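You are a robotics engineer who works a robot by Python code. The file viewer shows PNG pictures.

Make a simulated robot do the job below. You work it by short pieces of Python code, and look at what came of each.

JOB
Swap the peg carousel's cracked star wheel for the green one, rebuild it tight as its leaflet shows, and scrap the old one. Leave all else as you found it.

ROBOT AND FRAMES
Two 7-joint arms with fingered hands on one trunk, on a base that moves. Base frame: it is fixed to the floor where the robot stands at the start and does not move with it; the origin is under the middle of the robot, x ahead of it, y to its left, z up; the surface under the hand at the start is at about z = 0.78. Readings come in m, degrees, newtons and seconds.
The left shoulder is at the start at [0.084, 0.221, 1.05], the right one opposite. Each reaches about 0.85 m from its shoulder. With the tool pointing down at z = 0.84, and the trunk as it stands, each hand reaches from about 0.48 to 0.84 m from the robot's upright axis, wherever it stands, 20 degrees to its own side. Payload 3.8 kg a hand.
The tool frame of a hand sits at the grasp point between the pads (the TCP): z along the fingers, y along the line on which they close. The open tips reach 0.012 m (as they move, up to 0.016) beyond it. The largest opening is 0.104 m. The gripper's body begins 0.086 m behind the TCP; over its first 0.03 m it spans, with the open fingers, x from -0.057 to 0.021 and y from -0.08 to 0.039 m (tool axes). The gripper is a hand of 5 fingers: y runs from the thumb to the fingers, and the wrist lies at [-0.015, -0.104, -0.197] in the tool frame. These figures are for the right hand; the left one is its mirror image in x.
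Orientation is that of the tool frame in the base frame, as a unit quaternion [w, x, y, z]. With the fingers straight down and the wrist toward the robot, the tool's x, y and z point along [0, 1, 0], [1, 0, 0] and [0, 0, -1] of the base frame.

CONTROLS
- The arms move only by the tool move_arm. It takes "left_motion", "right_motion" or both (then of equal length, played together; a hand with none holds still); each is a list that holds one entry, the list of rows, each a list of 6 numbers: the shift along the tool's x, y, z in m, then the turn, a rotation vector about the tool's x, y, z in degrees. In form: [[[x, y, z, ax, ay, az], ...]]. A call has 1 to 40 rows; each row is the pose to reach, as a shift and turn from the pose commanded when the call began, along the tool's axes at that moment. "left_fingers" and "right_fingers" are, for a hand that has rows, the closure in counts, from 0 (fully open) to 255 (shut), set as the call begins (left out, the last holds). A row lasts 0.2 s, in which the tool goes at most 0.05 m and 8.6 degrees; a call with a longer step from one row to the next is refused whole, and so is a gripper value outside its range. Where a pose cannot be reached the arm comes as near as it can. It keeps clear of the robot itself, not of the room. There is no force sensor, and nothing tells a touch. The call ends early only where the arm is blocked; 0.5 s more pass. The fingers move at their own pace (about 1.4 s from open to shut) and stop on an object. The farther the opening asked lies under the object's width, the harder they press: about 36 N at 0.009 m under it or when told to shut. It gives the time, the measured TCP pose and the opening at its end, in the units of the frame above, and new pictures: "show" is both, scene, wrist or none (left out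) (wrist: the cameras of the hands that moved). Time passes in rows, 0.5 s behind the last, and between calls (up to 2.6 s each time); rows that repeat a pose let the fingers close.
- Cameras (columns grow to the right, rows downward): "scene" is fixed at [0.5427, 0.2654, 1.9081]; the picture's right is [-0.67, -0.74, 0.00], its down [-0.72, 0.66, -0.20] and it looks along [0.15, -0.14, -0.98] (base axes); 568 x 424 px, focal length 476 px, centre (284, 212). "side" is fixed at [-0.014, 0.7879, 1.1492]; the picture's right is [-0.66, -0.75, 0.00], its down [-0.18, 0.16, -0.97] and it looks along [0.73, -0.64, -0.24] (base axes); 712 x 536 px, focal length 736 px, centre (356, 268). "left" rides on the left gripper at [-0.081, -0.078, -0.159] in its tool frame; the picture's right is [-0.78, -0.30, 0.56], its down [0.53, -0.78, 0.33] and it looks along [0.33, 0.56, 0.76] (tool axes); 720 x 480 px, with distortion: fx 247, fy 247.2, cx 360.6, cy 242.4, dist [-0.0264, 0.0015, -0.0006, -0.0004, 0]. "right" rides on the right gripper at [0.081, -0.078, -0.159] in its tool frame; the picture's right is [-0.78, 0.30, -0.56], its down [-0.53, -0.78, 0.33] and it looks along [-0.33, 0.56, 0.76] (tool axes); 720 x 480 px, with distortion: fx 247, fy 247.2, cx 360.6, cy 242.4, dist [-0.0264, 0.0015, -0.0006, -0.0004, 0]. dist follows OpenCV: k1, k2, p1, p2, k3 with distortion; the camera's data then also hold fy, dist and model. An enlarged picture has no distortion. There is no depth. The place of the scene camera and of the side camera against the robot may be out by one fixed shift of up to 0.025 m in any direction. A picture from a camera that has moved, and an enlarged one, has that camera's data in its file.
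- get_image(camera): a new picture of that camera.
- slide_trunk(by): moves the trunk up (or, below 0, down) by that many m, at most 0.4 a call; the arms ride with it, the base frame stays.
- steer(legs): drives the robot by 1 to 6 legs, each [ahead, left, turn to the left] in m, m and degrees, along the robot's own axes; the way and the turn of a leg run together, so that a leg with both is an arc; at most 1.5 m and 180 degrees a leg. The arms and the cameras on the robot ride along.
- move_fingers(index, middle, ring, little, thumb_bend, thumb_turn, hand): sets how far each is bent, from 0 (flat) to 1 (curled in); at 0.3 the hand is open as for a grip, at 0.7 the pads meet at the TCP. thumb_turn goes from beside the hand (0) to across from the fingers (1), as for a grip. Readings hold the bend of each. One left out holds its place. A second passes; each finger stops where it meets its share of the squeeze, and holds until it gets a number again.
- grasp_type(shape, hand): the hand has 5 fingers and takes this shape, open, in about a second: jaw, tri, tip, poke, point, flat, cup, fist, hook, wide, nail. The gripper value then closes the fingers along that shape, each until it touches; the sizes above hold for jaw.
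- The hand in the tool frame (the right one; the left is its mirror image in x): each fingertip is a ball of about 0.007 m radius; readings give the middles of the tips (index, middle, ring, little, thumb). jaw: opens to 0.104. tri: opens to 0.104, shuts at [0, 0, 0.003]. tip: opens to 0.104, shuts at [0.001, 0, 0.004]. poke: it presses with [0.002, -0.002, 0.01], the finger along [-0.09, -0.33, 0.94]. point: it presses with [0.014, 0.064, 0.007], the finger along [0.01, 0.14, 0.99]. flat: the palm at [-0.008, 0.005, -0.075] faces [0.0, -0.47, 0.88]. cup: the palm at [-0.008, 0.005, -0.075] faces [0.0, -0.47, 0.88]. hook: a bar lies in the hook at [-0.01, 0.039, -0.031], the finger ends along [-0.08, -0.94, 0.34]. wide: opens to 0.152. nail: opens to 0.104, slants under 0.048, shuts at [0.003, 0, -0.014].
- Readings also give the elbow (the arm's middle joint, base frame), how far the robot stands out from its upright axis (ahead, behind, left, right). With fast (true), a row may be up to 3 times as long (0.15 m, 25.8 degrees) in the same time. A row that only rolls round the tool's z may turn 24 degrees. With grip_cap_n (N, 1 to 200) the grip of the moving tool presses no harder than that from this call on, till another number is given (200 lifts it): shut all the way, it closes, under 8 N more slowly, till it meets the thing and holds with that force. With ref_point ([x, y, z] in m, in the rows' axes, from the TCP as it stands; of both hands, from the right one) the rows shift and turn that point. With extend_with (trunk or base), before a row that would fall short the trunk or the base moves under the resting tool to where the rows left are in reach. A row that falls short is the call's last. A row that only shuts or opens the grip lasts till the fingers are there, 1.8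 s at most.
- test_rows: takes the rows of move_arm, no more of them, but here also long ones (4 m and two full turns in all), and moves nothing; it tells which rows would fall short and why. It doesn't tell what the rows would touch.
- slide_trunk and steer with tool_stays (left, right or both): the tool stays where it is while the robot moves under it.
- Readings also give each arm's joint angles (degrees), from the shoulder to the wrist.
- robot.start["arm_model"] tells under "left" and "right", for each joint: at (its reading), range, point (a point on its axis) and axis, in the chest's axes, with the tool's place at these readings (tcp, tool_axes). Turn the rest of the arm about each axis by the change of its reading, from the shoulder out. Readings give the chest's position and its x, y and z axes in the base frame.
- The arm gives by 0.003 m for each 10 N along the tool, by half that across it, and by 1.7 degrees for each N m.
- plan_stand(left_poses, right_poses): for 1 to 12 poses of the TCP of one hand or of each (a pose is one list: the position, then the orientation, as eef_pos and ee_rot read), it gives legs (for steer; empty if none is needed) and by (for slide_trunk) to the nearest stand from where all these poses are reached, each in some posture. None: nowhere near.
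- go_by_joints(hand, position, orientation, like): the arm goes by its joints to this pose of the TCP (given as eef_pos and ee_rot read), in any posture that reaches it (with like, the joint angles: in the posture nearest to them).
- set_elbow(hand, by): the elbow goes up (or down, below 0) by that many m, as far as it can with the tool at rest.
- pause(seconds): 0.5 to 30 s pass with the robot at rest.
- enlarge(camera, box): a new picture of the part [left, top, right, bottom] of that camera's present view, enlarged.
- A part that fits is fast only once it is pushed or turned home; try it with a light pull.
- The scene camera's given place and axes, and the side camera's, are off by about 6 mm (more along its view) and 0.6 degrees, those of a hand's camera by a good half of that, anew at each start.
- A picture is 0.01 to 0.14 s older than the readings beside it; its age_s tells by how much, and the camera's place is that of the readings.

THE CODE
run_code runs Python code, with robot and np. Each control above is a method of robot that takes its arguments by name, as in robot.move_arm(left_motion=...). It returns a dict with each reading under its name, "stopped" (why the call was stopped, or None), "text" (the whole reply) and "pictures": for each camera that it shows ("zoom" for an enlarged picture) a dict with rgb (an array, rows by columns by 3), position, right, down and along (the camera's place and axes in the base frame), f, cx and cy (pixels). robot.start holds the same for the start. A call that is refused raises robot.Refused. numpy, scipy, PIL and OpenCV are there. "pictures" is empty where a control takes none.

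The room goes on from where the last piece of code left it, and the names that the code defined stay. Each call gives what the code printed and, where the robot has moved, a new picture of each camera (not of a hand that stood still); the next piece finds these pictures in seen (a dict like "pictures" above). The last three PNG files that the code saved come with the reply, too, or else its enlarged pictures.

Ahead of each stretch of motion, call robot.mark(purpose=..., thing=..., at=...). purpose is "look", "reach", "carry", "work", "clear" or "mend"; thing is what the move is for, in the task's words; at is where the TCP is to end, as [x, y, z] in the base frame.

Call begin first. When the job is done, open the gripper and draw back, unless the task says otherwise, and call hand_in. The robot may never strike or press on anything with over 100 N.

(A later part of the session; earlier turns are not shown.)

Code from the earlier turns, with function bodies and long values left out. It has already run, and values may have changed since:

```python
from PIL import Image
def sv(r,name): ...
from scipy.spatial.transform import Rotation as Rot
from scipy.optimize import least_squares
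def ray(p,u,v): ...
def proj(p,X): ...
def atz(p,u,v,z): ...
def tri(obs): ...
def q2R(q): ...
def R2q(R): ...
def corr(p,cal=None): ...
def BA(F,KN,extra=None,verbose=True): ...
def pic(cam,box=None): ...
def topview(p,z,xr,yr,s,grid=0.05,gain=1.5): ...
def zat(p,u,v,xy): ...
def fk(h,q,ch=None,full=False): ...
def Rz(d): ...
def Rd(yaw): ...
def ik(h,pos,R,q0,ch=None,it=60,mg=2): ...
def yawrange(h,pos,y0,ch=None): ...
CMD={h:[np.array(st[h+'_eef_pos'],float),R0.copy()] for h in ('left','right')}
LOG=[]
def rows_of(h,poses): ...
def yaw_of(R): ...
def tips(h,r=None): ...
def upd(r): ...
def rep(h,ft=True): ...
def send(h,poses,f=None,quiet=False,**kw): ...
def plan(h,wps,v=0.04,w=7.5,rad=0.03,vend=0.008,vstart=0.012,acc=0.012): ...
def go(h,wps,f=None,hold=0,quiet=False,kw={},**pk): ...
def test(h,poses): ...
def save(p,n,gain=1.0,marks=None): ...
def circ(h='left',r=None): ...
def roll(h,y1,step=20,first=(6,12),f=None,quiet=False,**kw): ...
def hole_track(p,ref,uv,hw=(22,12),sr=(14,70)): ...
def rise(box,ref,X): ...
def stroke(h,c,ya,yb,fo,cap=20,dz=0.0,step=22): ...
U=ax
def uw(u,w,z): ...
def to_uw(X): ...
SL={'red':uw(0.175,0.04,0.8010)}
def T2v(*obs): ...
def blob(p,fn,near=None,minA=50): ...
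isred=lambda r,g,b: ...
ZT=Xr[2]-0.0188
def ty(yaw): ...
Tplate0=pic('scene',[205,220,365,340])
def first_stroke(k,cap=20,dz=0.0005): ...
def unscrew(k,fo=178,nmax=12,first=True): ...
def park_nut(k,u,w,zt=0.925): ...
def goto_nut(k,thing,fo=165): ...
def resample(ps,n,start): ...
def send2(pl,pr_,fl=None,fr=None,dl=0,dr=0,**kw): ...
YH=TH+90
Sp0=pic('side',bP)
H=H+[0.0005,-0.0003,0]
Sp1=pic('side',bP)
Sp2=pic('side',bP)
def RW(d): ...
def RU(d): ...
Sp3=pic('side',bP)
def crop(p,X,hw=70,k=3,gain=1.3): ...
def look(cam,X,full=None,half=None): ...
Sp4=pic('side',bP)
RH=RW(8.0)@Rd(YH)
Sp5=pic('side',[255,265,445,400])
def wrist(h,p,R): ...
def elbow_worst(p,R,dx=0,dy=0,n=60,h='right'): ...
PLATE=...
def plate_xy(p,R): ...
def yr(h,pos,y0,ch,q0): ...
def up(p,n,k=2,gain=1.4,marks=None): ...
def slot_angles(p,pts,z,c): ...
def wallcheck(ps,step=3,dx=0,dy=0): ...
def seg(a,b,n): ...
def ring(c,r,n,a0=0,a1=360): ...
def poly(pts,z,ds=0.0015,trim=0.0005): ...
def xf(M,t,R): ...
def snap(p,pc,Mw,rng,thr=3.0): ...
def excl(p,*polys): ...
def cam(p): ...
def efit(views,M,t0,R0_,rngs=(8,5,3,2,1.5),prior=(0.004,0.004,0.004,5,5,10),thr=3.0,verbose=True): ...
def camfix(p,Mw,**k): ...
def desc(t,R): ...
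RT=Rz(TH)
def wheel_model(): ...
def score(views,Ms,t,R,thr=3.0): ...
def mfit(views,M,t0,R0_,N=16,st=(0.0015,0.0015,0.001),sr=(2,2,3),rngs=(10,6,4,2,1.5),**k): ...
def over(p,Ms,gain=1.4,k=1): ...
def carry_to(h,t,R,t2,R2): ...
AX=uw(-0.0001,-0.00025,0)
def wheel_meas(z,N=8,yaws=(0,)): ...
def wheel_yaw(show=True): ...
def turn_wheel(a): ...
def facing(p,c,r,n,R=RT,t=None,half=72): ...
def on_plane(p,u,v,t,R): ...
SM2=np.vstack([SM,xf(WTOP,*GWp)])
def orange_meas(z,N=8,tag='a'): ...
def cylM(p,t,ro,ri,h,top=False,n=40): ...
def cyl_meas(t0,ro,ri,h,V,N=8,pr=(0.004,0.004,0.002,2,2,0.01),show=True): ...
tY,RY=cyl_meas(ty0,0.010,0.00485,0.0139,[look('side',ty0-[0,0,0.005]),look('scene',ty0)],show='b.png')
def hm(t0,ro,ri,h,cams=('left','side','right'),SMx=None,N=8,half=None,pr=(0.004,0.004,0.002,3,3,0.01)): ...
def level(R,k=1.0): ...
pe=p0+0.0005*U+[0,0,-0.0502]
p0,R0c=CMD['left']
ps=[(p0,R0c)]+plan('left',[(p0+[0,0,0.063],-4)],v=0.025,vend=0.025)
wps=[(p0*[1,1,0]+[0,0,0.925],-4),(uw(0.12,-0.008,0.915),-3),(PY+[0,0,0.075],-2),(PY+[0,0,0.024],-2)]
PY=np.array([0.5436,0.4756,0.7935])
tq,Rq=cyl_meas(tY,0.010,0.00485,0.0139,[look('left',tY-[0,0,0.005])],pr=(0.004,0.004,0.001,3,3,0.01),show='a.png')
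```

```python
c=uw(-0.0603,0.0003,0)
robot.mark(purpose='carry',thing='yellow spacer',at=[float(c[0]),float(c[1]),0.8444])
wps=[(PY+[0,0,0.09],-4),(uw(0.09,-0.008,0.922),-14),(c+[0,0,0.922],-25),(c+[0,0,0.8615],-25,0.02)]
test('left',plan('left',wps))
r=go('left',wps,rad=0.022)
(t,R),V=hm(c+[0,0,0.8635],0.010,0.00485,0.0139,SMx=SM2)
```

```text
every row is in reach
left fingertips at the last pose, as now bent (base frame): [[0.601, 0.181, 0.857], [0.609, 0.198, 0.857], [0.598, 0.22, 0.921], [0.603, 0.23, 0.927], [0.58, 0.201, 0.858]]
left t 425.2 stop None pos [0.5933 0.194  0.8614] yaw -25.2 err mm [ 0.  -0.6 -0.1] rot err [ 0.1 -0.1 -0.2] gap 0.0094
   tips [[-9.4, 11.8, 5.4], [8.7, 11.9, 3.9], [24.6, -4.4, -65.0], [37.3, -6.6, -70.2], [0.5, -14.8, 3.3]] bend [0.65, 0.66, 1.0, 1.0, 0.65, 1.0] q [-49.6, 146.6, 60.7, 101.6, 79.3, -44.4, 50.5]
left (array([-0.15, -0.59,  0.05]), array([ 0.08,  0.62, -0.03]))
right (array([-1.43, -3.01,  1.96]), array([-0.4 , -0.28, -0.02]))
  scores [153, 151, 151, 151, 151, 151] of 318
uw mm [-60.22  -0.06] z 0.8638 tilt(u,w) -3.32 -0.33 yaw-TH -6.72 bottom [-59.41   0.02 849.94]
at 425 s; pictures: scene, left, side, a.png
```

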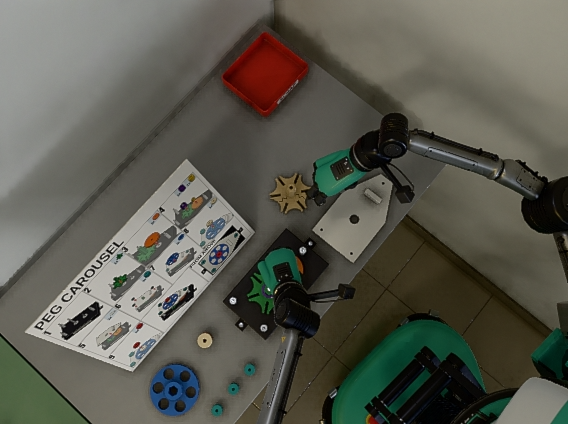

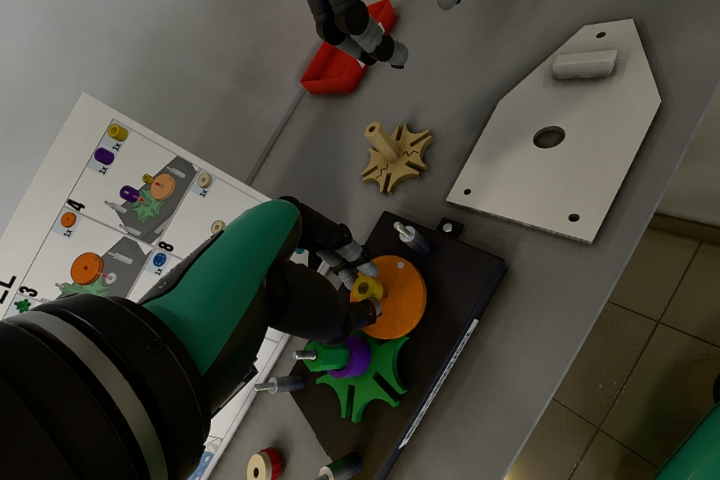

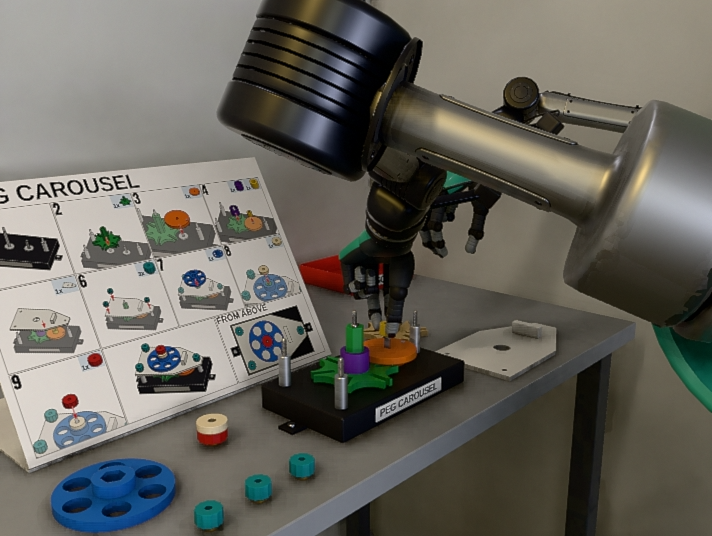

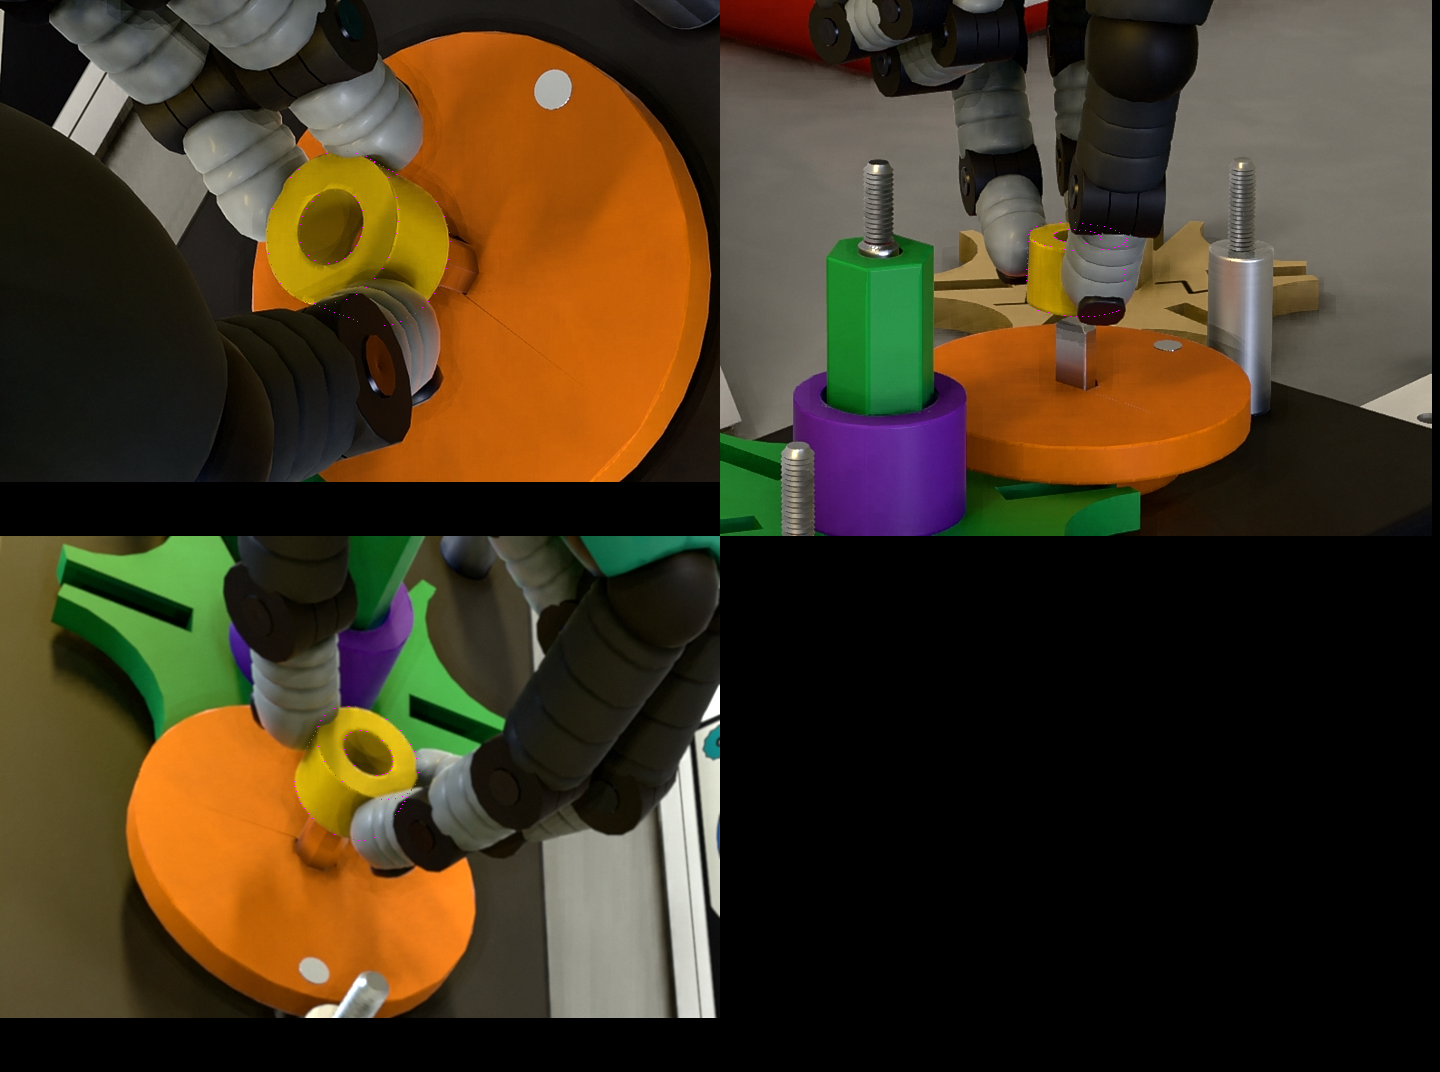

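```python
pn,Rn=carry_to('left',t,R,uw(-0.0601,0.0,0.8625),level(R,0.8))
r=send('left',[(pn,Rn),(pn+[0,0,-0.0025],Rn),(pn+[0,0,-0.007],Rn)])
(t,R),V=hm(c+[0,0,0.8555],0.010,0.00485,0.0139,SMx=SM2)
```

```text
left t 426.2 stop None pos [0.5936 0.1955 0.8529] yaw -25.2 err mm [ 0.3  0.9 -0.3] rot err [ 0.4  0.2 -0.3] gap 0.0094
   tips [[-9.4, 11.8, 5.4], [8.7, 11.9, 3.9], [24.6, -4.4, -65.0], [37.3, -6.6, -70.2], [0.5, -14.8, 3.3]] bend [0.65, 0.66, 1.0, 1.0, 0.65, 1.0] q [-50.9, 145.2, 60.3, 102.0, 78.6, -41.8, 51.1]
left (array([-1.44, -1.02,  0.64]), array([ 0.05,  0.53, -0.04]))
right (array([-1.63, -3.49,  2.53]), array([-0.43, -0.38, -0.05]))
  scores [149, 148, 148, 148, 148, 140] of 318
uw mm [-59.66   0.15] z 0.8552 tilt(u,w) -0.28 0.29 yaw-TH -6.72 bottom [-59.59   0.08 841.33]
at 426 s; pictures: scene, left, side, a.png
```

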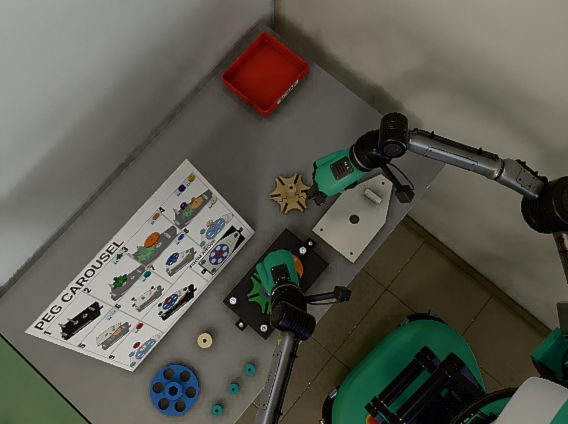

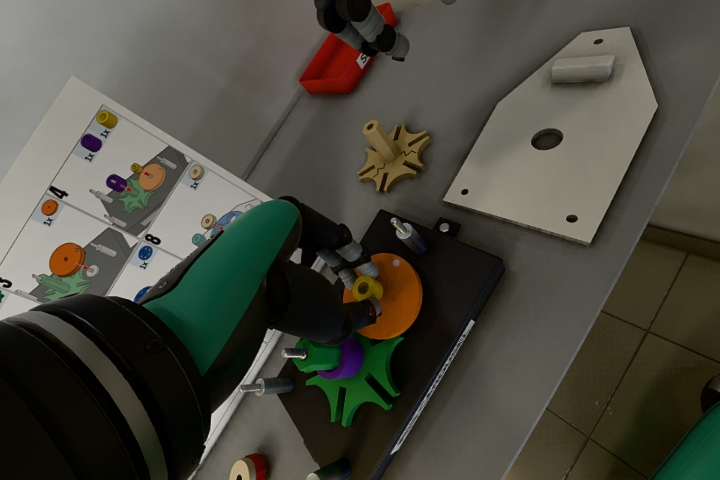

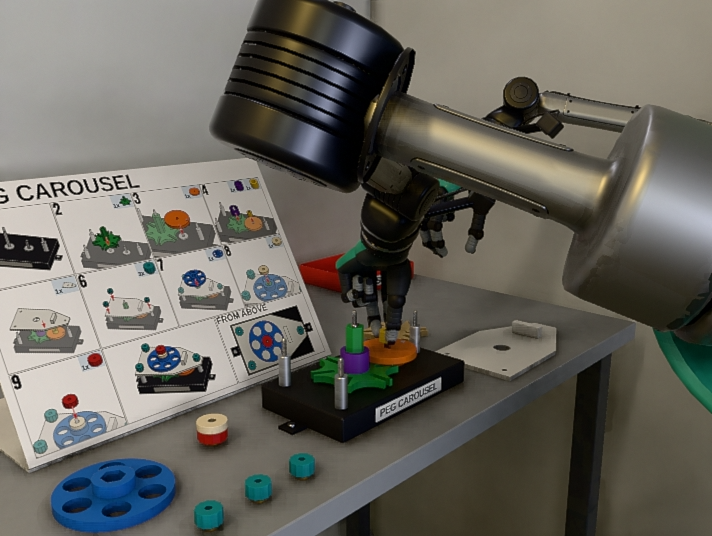

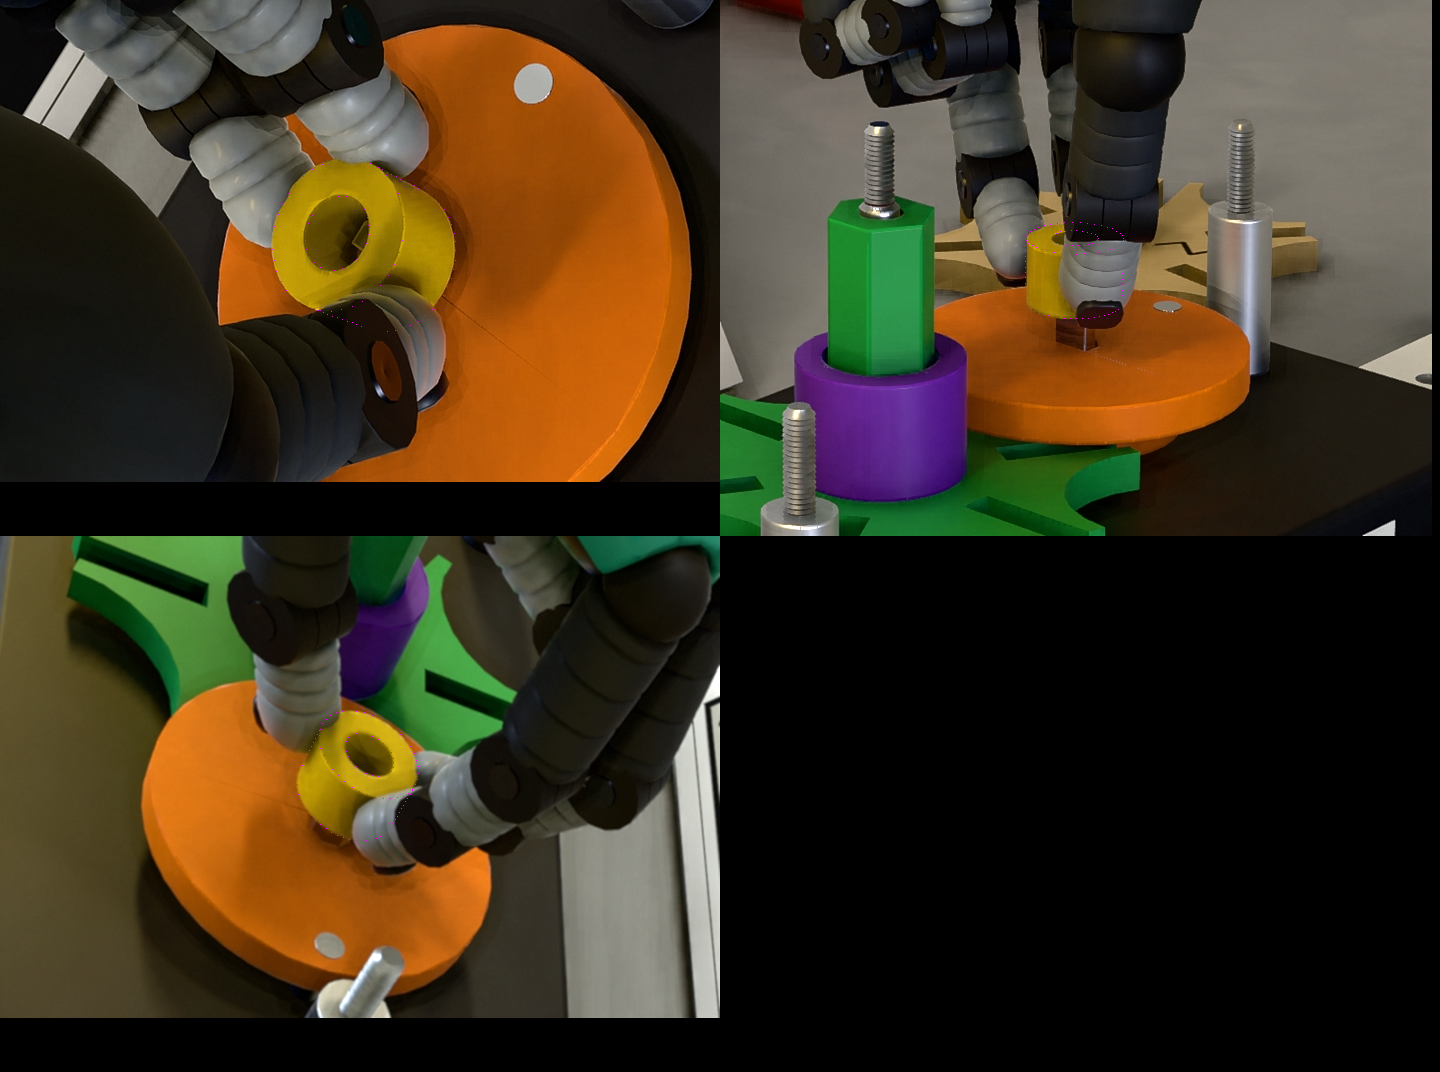

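```python
p0,R0c=CMD['left']
r=send('left',[(p0-0.0002*U+[0,0,-0.005],R0c),(p0-0.0003*U+[0,0,-0.0087],R0c)])
(t,R),V=hm(c+[0,0,0.8465],0.010,0.00485,0.0139,SMx=SM2)
print(PLATE,SL['plate'],H,YH,RH)
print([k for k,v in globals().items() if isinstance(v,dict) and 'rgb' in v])
```

```text
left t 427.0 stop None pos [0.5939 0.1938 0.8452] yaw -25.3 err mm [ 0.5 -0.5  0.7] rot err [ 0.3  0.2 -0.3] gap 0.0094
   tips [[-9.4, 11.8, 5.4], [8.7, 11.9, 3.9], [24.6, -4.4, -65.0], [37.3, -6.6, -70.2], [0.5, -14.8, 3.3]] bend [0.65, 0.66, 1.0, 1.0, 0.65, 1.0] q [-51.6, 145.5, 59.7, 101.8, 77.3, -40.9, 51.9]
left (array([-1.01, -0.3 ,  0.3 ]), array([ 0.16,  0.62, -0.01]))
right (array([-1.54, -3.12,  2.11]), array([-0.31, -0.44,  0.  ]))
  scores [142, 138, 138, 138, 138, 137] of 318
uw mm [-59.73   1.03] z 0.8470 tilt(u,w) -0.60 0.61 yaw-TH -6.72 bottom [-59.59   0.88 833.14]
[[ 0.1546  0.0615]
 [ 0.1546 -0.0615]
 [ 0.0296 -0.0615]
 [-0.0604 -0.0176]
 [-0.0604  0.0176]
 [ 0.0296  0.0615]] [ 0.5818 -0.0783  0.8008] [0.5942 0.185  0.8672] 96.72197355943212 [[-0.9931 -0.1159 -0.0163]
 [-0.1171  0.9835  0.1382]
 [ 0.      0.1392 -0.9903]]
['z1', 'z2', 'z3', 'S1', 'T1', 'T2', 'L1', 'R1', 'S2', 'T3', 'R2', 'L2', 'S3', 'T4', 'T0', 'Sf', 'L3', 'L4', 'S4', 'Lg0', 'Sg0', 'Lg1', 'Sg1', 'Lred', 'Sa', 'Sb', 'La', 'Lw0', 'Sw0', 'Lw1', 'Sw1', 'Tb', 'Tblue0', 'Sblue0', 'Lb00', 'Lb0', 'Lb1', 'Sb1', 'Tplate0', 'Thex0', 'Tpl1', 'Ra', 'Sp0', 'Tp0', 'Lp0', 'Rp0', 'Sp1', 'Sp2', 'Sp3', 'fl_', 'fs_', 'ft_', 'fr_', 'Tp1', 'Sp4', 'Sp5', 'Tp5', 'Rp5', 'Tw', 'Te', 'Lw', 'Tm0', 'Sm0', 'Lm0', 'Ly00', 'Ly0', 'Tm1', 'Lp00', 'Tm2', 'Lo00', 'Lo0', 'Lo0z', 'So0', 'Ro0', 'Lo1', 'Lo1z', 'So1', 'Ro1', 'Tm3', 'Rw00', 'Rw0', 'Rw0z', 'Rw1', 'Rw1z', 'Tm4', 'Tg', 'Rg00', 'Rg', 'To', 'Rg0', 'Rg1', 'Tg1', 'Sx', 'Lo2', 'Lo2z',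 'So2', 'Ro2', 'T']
at 427 s; pictures: scene, left, side, a.png
```

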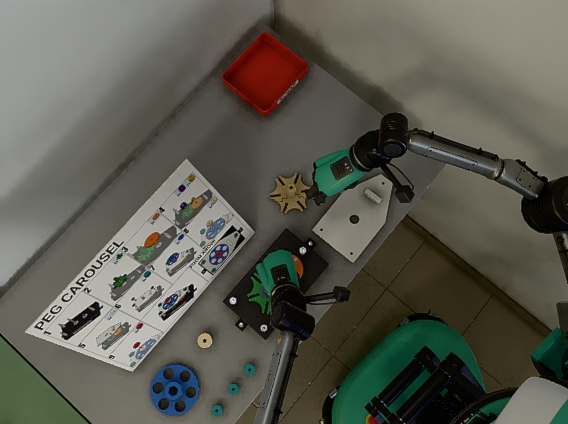

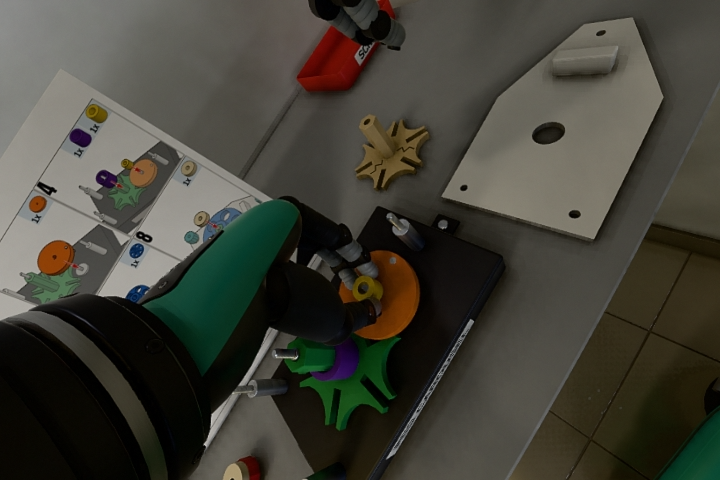

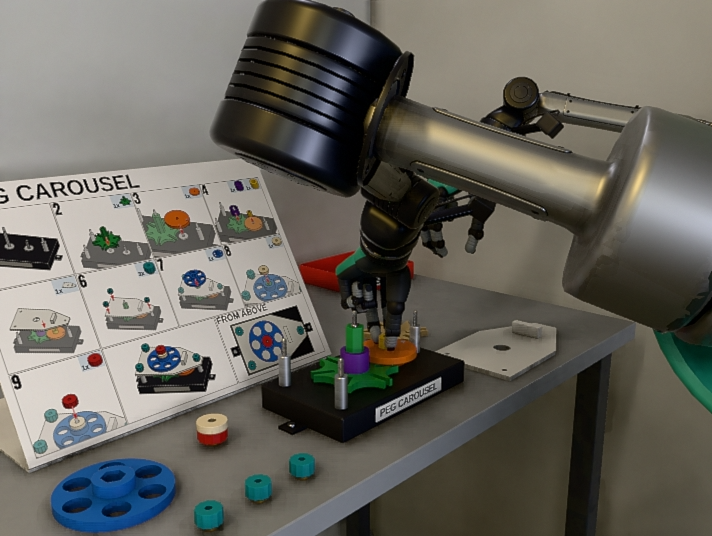

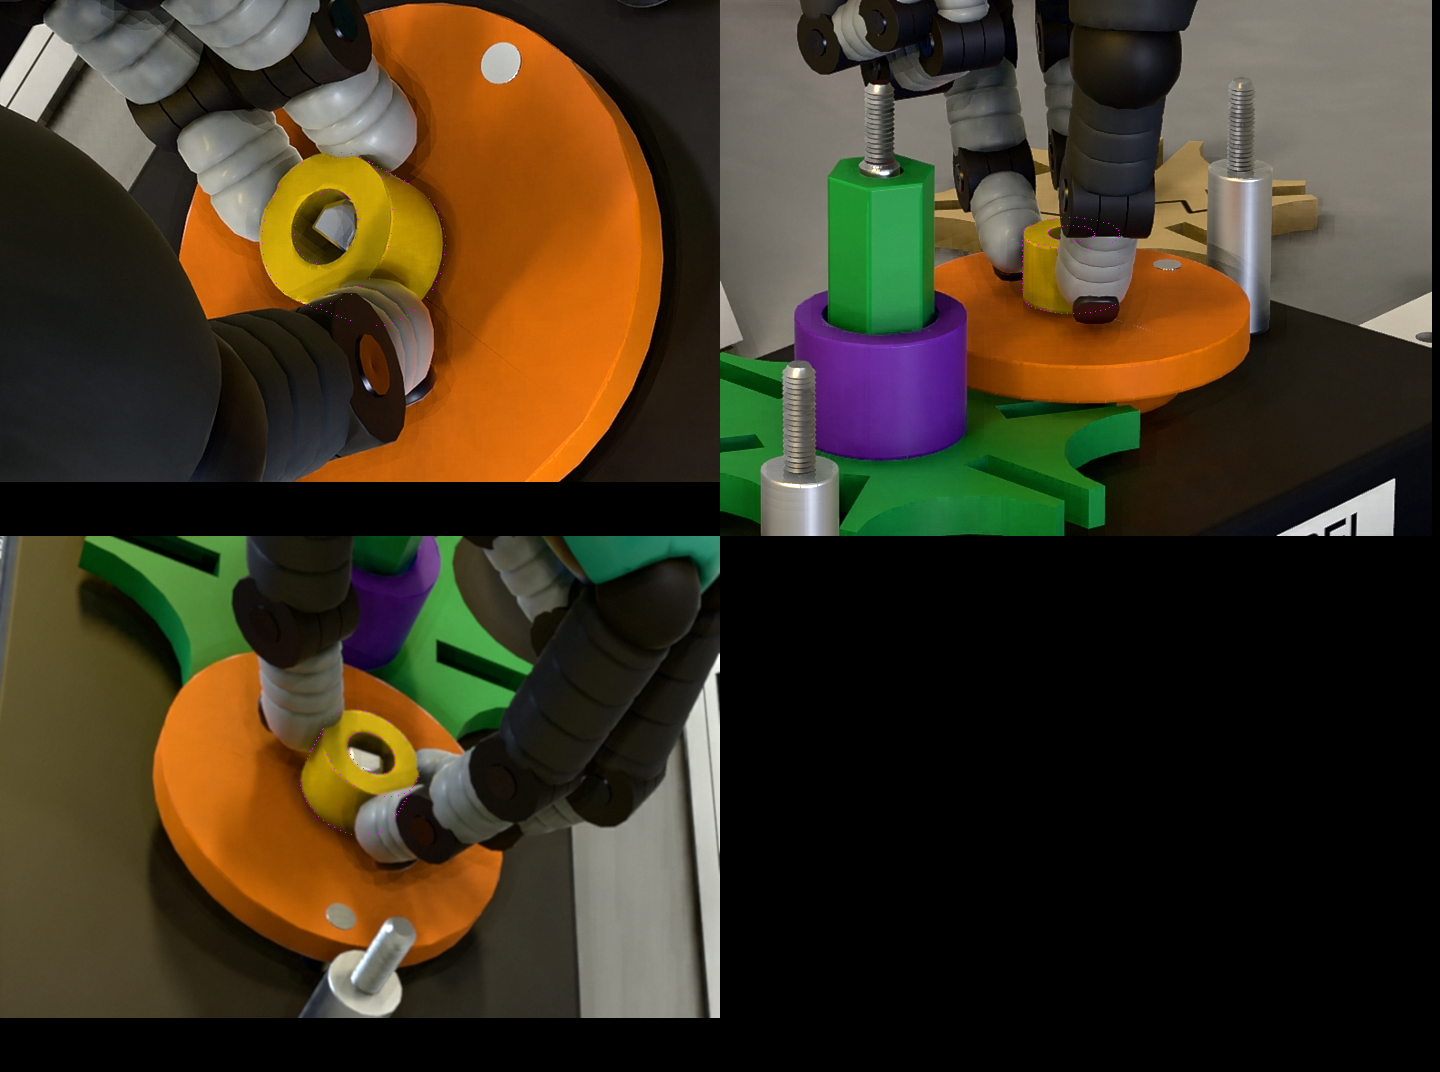

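```python
def plateM(hr=0.0035,cr_=0.0115,pts=None):
    pts=[(w,u-0.0696) for u,w in PLATE] if pts is None else pts
    return np.vstack([poly(pts,0,ds=0.003,trim=0.002),ring([0,0,0],cr_,36),ring([0.0446,0.0696,0],hr,14),ring([-0.0446,0.0696,0],hr,14),ring([0,-0.1148,0],hr,14)])
PM=plateM()
t0=uw(-0.33+0.0696,-0.043,ZT+0.0055)
Tq=look('scene',t0-0.02*U,half=62);Lq=look('left',t0-0.02*U,half=185);Rq_=look('right',t0-0.02*U,half=190)
tpl,Rpl=mfit([Tq],[PM],t0,RT,N=10,prior=(0.004,0.004,0.0002,0.1,0.1,5));print(desc(tpl,Rpl))
Image.fromarray(over(Tq,[xf(PM,tpl,Rpl)],1.2,k=2)).save('a.png')
Image.fromarray(np.vstack([over(Lq,[xf(PM,tpl,Rpl)],1.2),over(Rq_,[xf(PM,tpl,Rpl)],1.2)])).save('b.png')
Image.fromarray(over(Tplate0,[xf(PM,AX+[0,0,0.8535],RT)],1.2,k=2)).save('c.png')
```

```text
scores [219, 218, 218, 218, 218, 218] of 278
uw mm [-257.67  -42.81] z 0.7975 tilt(u,w) -1.36 -0.33 yaw-TH 1.31
at 427 s; pictures: a.png, b.png, c.png
```

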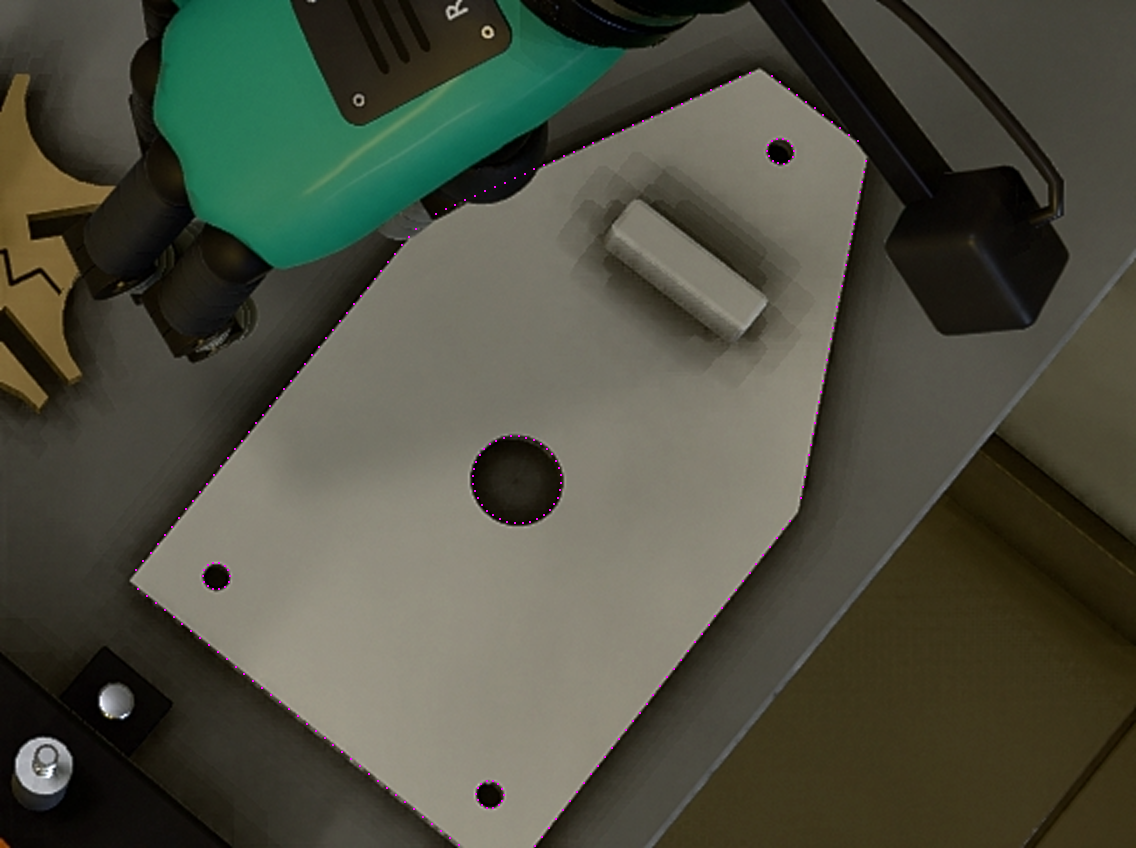

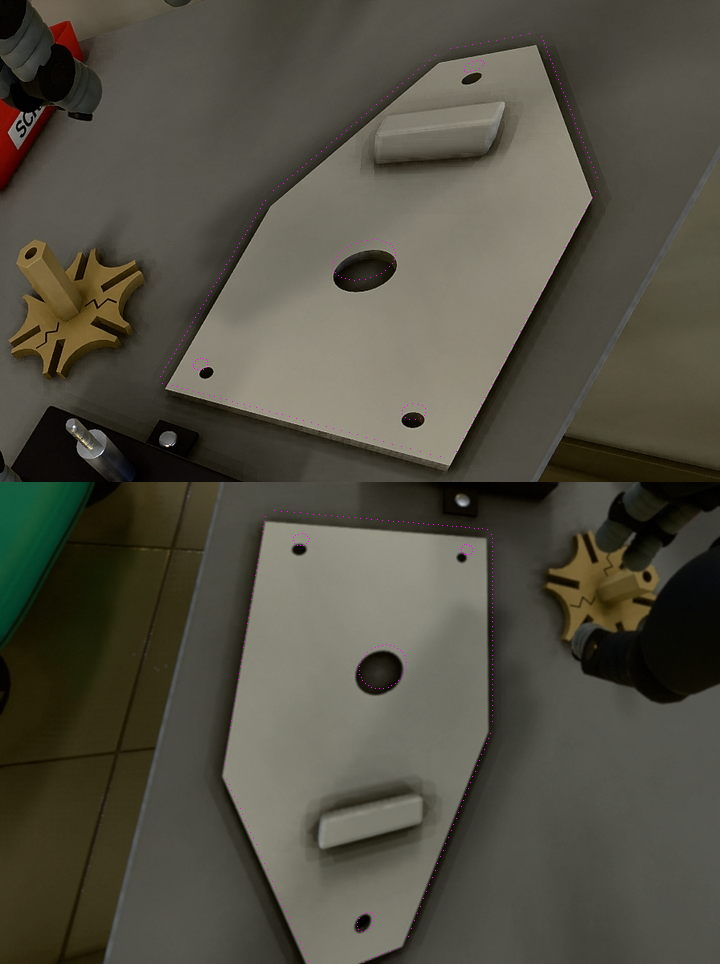

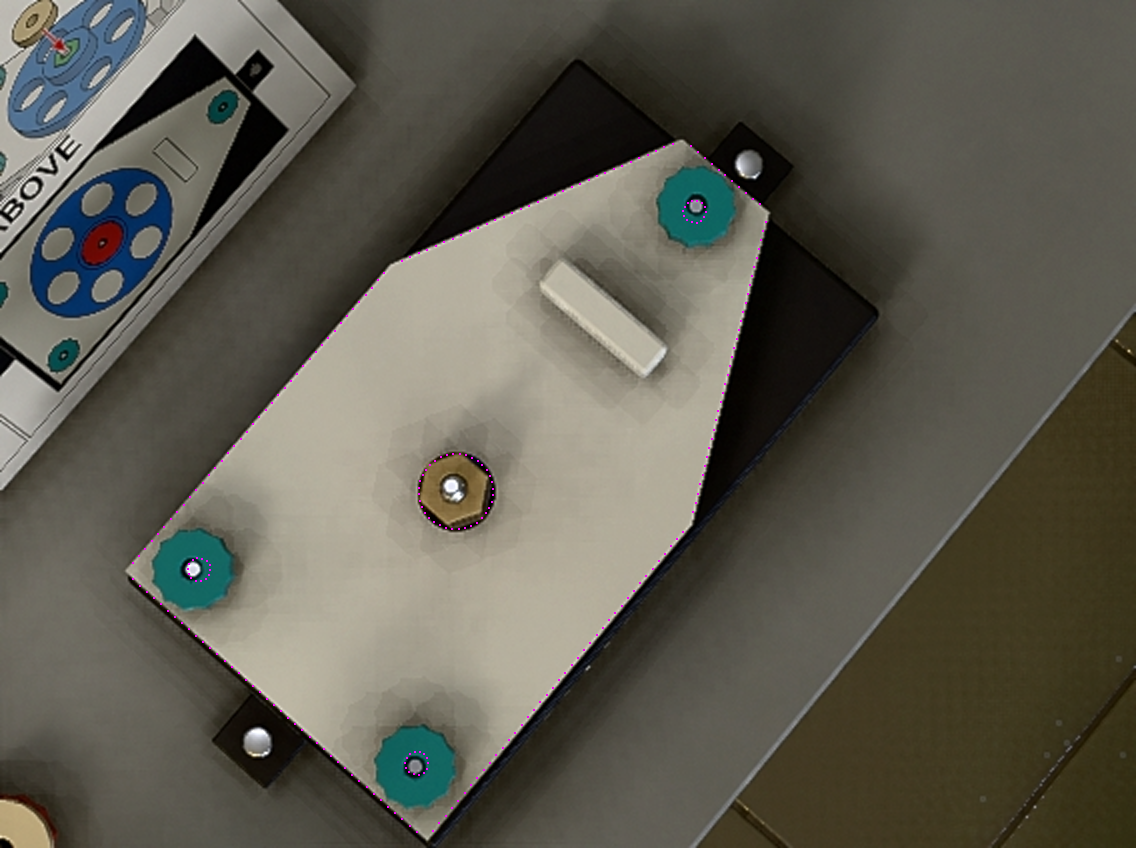

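```python
def plateP(a):
    hw,u1,u2,u3,w3,cr_,hr,hA,uA,uC=a
    pts=[(hw,u1),(-hw,u1),(-hw,u2),(-w3,u3),(w3,u3),(hw,u2)]
    ns=[38,38,30,10,30,38];o=[]
    for i in range(6):
        A=np.array([*pts[i],0]);B=np.array([*pts[(i+1)%6],0]);d=(B-A)/np.linalg.norm(B-A);o.append(seg(A+d*0.002,B-d*0.002,ns[i]))
    return np.vstack(o+[ring([0,0,0],cr_,36),ring([hA,uA,0],hr,14),ring([-hA,uA,0],hr,14),ring([0,uC,0],hr,14)])
a0=np.array([0.062,0.0857,-0.0404,-0.131,0.0178,0.012,0.0037,0.045,0.070,-0.1155])
for name,p in (('scene',Tq),('left',Lq),('right',Rq_)):
    t1,R1_=mfit([p],[plateP(a0)],uw(-0.2595,-0.0425,0.7872),Rz(1.3)@RT,N=6,prior=(0.004,0.004,0.002,1,1,5));print(name,desc(t1,R1_))
    a=a0.copy()
    for rg in (3,2,1.5):
        q,n,ok=snap(p,cam(p),xf(plateP(a),t1,R1_),rg,3.0)
        def res(x):
            Rr_=Rot.from_rotvec(x[13:16]).as_matrix()@R1_
            return np.concatenate([((proj(cam(p),plateP(x[:10])[ok,:3]@Rr_.T+t1+x[10:13])-q[ok])*n[ok]).sum(1),[(x[8]-x[9]-0.185)*1e5]])
        s=least_squares(res,np.concatenate([a,np.zeros(6)]),loss='soft_l1',f_scale=0.5,x_scale=[1e-3]*13+[0.02]*3);a=s.x[:10];t1=t1+s.x[10:13];R1_=Rot.from_rotvec(s.x[13:16]).as_matrix()@R1_
    print('  ',np.round(a*1000,2),desc(t1,R1_),np.median(abs(s.fun)))
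```

```text
scores [211, 211, 210, 210, 210, 148] of 262
scene uw mm [-259.97  -42.74] z 0.7877 tilt(u,w) -1.21 -0.66 yaw-TH 1.29
   [  62.18   85.33  -39.75 -130.01   18.13   11.99    3.24   45.05   70.01 -114.99] uw mm [-260.46  -42.69] z 0.7852 tilt(u,w) 0.27 -0.22 yaw-TH 1.31 0.0251605538332831
  scores [231, 231, 231, 230, 141, 115] of 262
left uw mm [-260.82  -42.35] z 0.7868 tilt(u,w) -0.40 -0.25 yaw-TH 1.43
   [  62.01   85.02  -40.04 -130.03   18.02   12.1     3.41   44.98   69.95 -115.05] uw mm [-260.27  -42.38] z 0.7871 tilt(u,w) -0.15 -0.04 yaw-TH 1.39 0.008604664552932708
  scores [183, 183, 183, 183, 162, 161] of 262
right uw mm [-260.6   -43.19] z 0.7873 tilt(u,w) -0.20 -1.46 yaw-TH 1.41
   [  62.29   85.55  -39.99 -130.05   18.1    11.65    2.94   45.04   70.13 -114.87] uw mm [-260.29  -43.02] z 0.7872 tilt(u,w) 0.44 -0.75 yaw-TH 1.28 0.05879968429935832
at 427 s; pictures: none, as the robot has not moved
```

```python
aP=np.array([0.062,0.085,-0.040,-0.130,0.018,0.012,0.0034,0.045,0.070,-0.115]);PM=plateP(aP)
tPL=uw(-0.2603,-0.0427,0.7872);RPL=Rz(1.35)@RT
prev=None
for i,l in enumerate(LOG):
    if 'right_eef_pos' not in l: continue
    p=np.array(l['right_eef_pos'])
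    if prev is not None and np.linalg.norm(p-prev[0])<0.002 and abs(l['right_finger_gap']-prev[1])<0.0003: continue
    prev=(p,l['right_finger_gap'])
    if l['time_s']<330:
        print(i,l['time_s'],np.round(to_uw(p)*1000,1),np.round(Rot.from_matrix(RT.T@q2R(l['right_ee_rot'])@Rd(YH).T@RT).as_rotvec(degrees=True),1),l['right_finger_gap'],np.round(np.array(l['right_fingertips'])[[0,1,4]]*1000,1).tolist(),'elb u %.3f'%to_uw(l['right_elbow'])[0],l['right_joint angles'])
for n in ['Sp0','Sp1','Sp2','Sp3','Sp4','Sp5']: print(n,globals()[n]['f'],globals()[n]['cx'],globals()[n]['cy'])
Image.fromarray(np.vstack([np.hstack([Sp0['rgb'],Sp1['rgb']]),np.hstack([Sp2['rgb'],Sp3['rgb']]),np.hstack([Sp4['rgb'],Sp5['rgb']])])).save('a.png')
```

```text
0 0.9 [-317.6  -29.1 1012.3] [  0.1  -0.  -96.7] 0.1039 [[6.1, 57.8, 2.9], [-10.8, 59.1, 4.2], [0.4, -58.5, 2.2]] elb u -0.491 [84.2, 12.1, -35.0, 96.4, 29.9, -115.1, 39.9]
55 177.1 [-317.4  -31.  1013.2] [  0.1  -0.  -96.7] 0.1039 [[6.1, 57.8, 2.9], [-10.8, 59.1, 4.2], [0.4, -58.5, 2.2]] elb u -0.491 [84.7, 11.9, -34.8, 96.4, 29.9, -115.5, 39.8]
56 180.8 [-318.1  -28.9 1012.3] [  0.1  -0.  -96.7] 0.1039 [[6.1, 57.8, 2.9], [-10.8, 59.1, 4.2], [0.4, -58.5, 2.2]] elb u -0.491 [84.5, 12.0, -34.9, 96.4, 29.8, -115.4, 39.8]
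61 198.4 [-316.5  -30.3 1013.3] [  0.1  -0.  -96.7] 0.1039 [[6.1, 57.8, 2.9], [-10.8, 59.1, 4.2], [0.4, -58.5, 2.2]] elb u -0.489 [84.8, 11.9, -34.8, 96.4, 29.9, -115.6, 39.8]
62 201.6 [-318.3  -29.  1011.3] [ -0.   -0.  -96.7] 0.1039 [[6.1, 57.8, 2.9], [-10.8, 59.1, 4.2], [0.4, -58.5, 2.2]] elb u -0.493 [83.7, 12.2, -35.1, 96.4, 29.7, -114.8, 39.9]
63 205.3 [-318.4  -29.9 1013.1] [  0.1  -0.  -96.7] 0.1039 [[6.1, 57.8, 2.9], [-10.8, 59.1, 4.2], [0.4, -58.5, 2.2]] elb u -0.493 [84.2, 12.0, -34.9, 96.4, 29.8, -115.2, 39.8]
70 227.8 [-318.9  -30.3 1010.8] [ -0.   -0.  -96.7] 0.1039 [[6.1, 57.8, 2.9], [-10.8, 59.1, 4.2], [0.4, -58.5, 2.2]] elb u -0.492 [84.0, 12.4, -35.4, 96.4, 30.1, -114.8, 40.1]
71 230.9 [-317.7  -29.1 1013.3] [  0.1  -0.  -96.7] 0.1039 [[6.1, 57.8, 2.9], [-10.8, 59.1, 4.2], [0.4, -58.5, 2.2]] elb u -0.490 [84.2, 12.1, -34.9, 96.4, 29.8, -115.2, 39.9]
74 240.0 [-318.8  -29.4 1011.1] [ -0.   -0.  -96.7] 0.1039 [[6.1, 57.8, 2.9], [-10.8, 59.1, 4.2], [0.4, -58.5, 2.2]] elb u -0.490 [84.8, 12.1, -35.0, 96.4, 30.2, -115.4, 40.0]
75 243.0 [-317.5  -29.9 1011.7] [ -0.   -0.  -96.7] 0.1036 [[6.1, 57.8, 2.9], [-10.8, 59.1, 4.2], [0.4, -58.5, 2.2]] elb u -0.489 [84.1, 12.1, -34.9, 96.4, 29.8, -115.2, 39.9]
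80 258.3 [-319.8  -30.5 1011.5] [  0.1   0.1 -96.7] 0.1035 [[6.1, 57.8, 2.9], [-10.8, 59.1, 4.2], [0.4, -58.5, 2.2]] elb u -0.493 [84.7, 12.1, -34.9, 96.4, 30.0, -115.5, 40.0]
81 261.4 [-317.6  -28.4 1011.8] [ -0.   -0.  -96.7] 0.1038 [[6.1, 57.8, 2.9], [-10.8, 59.1, 4.2], [0.4, -58.5, 2.2]] elb u -0.492 [83.9, 12.3, -35.2, 96.4, 29.9, -114.9, 40.0]
86 277.5 [-318.3  -30.4 1012.4] [  0.3  -0.  -96.7] 0.1038 [[6.1, 57.8, 2.9], [-10.8, 59.1, 4.2], [0.4, -58.5, 2.2]] elb u -0.487 [83.6, 11.9, -34.8, 96.4, 29.4, -115.0, 39.6]
87 280.5 [-318.1  -27.1 1012.2] [  0.1  -0.  -96.7] 0.1038 [[6.1, 57.8, 2.9], [-10.8, 59.1, 4.2], [0.4, -58.5, 2.2]] elb u -0.489 [83.9, 12.2, -35.1, 96.4, 29.8, -115.0, 39.9]
88 283.6 [-318.2  -30.1 1011.1] [ -0.   -0.  -96.7] 0.1037 [[6.1, 57.8, 2.9], [-10.8, 59.1, 4.2], [0.4, -58.5, 2.2]] elb u -0.489 [84.5, 12.4, -35.4, 96.4, 30.4, -115.1, 40.2]
91 290.4 [-318.3  -29.3 1012.7] [  0.1  -0.  -96.7] 0.1021 [[8.8, 57.9, 3.2], [-8.3, 58.9, 3.7], [0.4, -58.5, 2.2]] elb u -0.492 [84.1, 12.5, -35.5, 96.4, 30.3, -114.7, 40.3]
92 294.1 [-69.1  -1.2 896.4] [-0.2  0.1  0. ] 0.0305 [[9.1, 22.4, 4.1], [-9.1, 21.6, 3.3], [-0.1, -22.4, 2.5]] elb u -0.331 [102.2, -18.1, -59.9, 25.5, 91.1, -79.5, -56.5]
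93 295.2 [-69.4  -1.4 867. ] [-0.3  0.1  0. ] 0.0305 [[9.1, 22.4, 4.1], [-9.1, 21.6, 3.3], [-0.1, -22.4, 2.5]] elb u -0.338 [100.0, -16.6, -66.0, 27.2, 95.6, -76.1, -57.3]
94 297.0 [-69.4  -1.4 867.2] [-0.1  0.1  0. ] 0.0029 [[8.2, 7.6, 4.1], [-8.4, 10.1, 3.6], [-0.4, -11.9, 3.0]] elb u -0.338 [99.9, -16.5, -65.9, 27.3, 95.6, -76.1, -57.3]
95 298.0 [-70.7  -0.3 873.9] [-0.2  0.1  0. ] 0.0023 [[8.0, 9.5, 4.9], [-8.4, 10.1, 3.6], [0.6, -10.5, 2.6]] elb u -0.339 [102.5, -15.9, -72.4, 27.2, 103.1, -75.0, -57.3]
98 302.0 [-69.6  -1.  934.1] [ 7.6  0.1 -0.4] 0.0018 [[9.3, 8.0, 5.1], [-8.6, 9.1, 4.0], [0.6, -10.5, 2.6]] elb u -0.370 [108.0, -9.4, -78.8, 34.3, 119.0, -71.7, -56.4]
99 303.9 [-223.3  -25.1  932.1] [ 7.9 -0.   0.2] 0.0017 [[8.9, 9.3, 5.3], [-8.6, 9.1, 4.0], [0.6, -10.5, 2.6]] elb u -0.527 [106.4, 22.0, -80.8, 66.3, 123.5, -72.3, -55.6]
100 307.9 [-225.3  -24.1  931.8] [7.9 0.1 0.3] 0.0019 [[8.4, 9.3, 4.2], [-9.7, 9.7, 4.1], [0.6, -10.5, 2.6]] elb u -0.456 [104.1, 40.2, -77.6, 71.1, 126.4, -81.9, -65.4]
101 311.3 [-329.8  -43.2  800.6] [7.9 0.1 0.3] 0.0023 [[7.8, 8.3, 5.0], [-9.7, 9.7, 4.1], [0.6, -10.5, 2.6]] elb u -0.492 [91.3, 49.5, -79.1, 67.2, 126.5, -80.7, -84.9]
102 313.1 [-331.1  -43.1  802.9] [8.  0.1 0.3] 0.0288 [[8.5, 21.0, 4.1], [-8.6, 21.5, 4.2], [-0.4, -21.8, 2.3]] elb u -0.492 [91.2, 49.6, -79.0, 67.2, 126.6, -80.8, -85.0]
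103 316.3 [-240.8   40.   911.9] [ -0.2   0.1 -26.5] 0.0288 [[8.5, 21.0, 4.1], [-9.9, 21.6, 4.6], [-0.4, -21.8, 2.3]] elb u -0.442 [107.9, 36.3, -84.4, 66.4, 113.5, -69.6, -42.7]
Sp0 2759.3 378.5 -29.9
Sp1 2759.3 378.5 -29.9
Sp2 2759.3 378.5 -29.9
Sp3 2759.3 378.5 -29.9
Sp4 2759.3 378.5 -29.9
Sp5 2759.3 378.5 26.3
at 427 s; pictures: a.png
```

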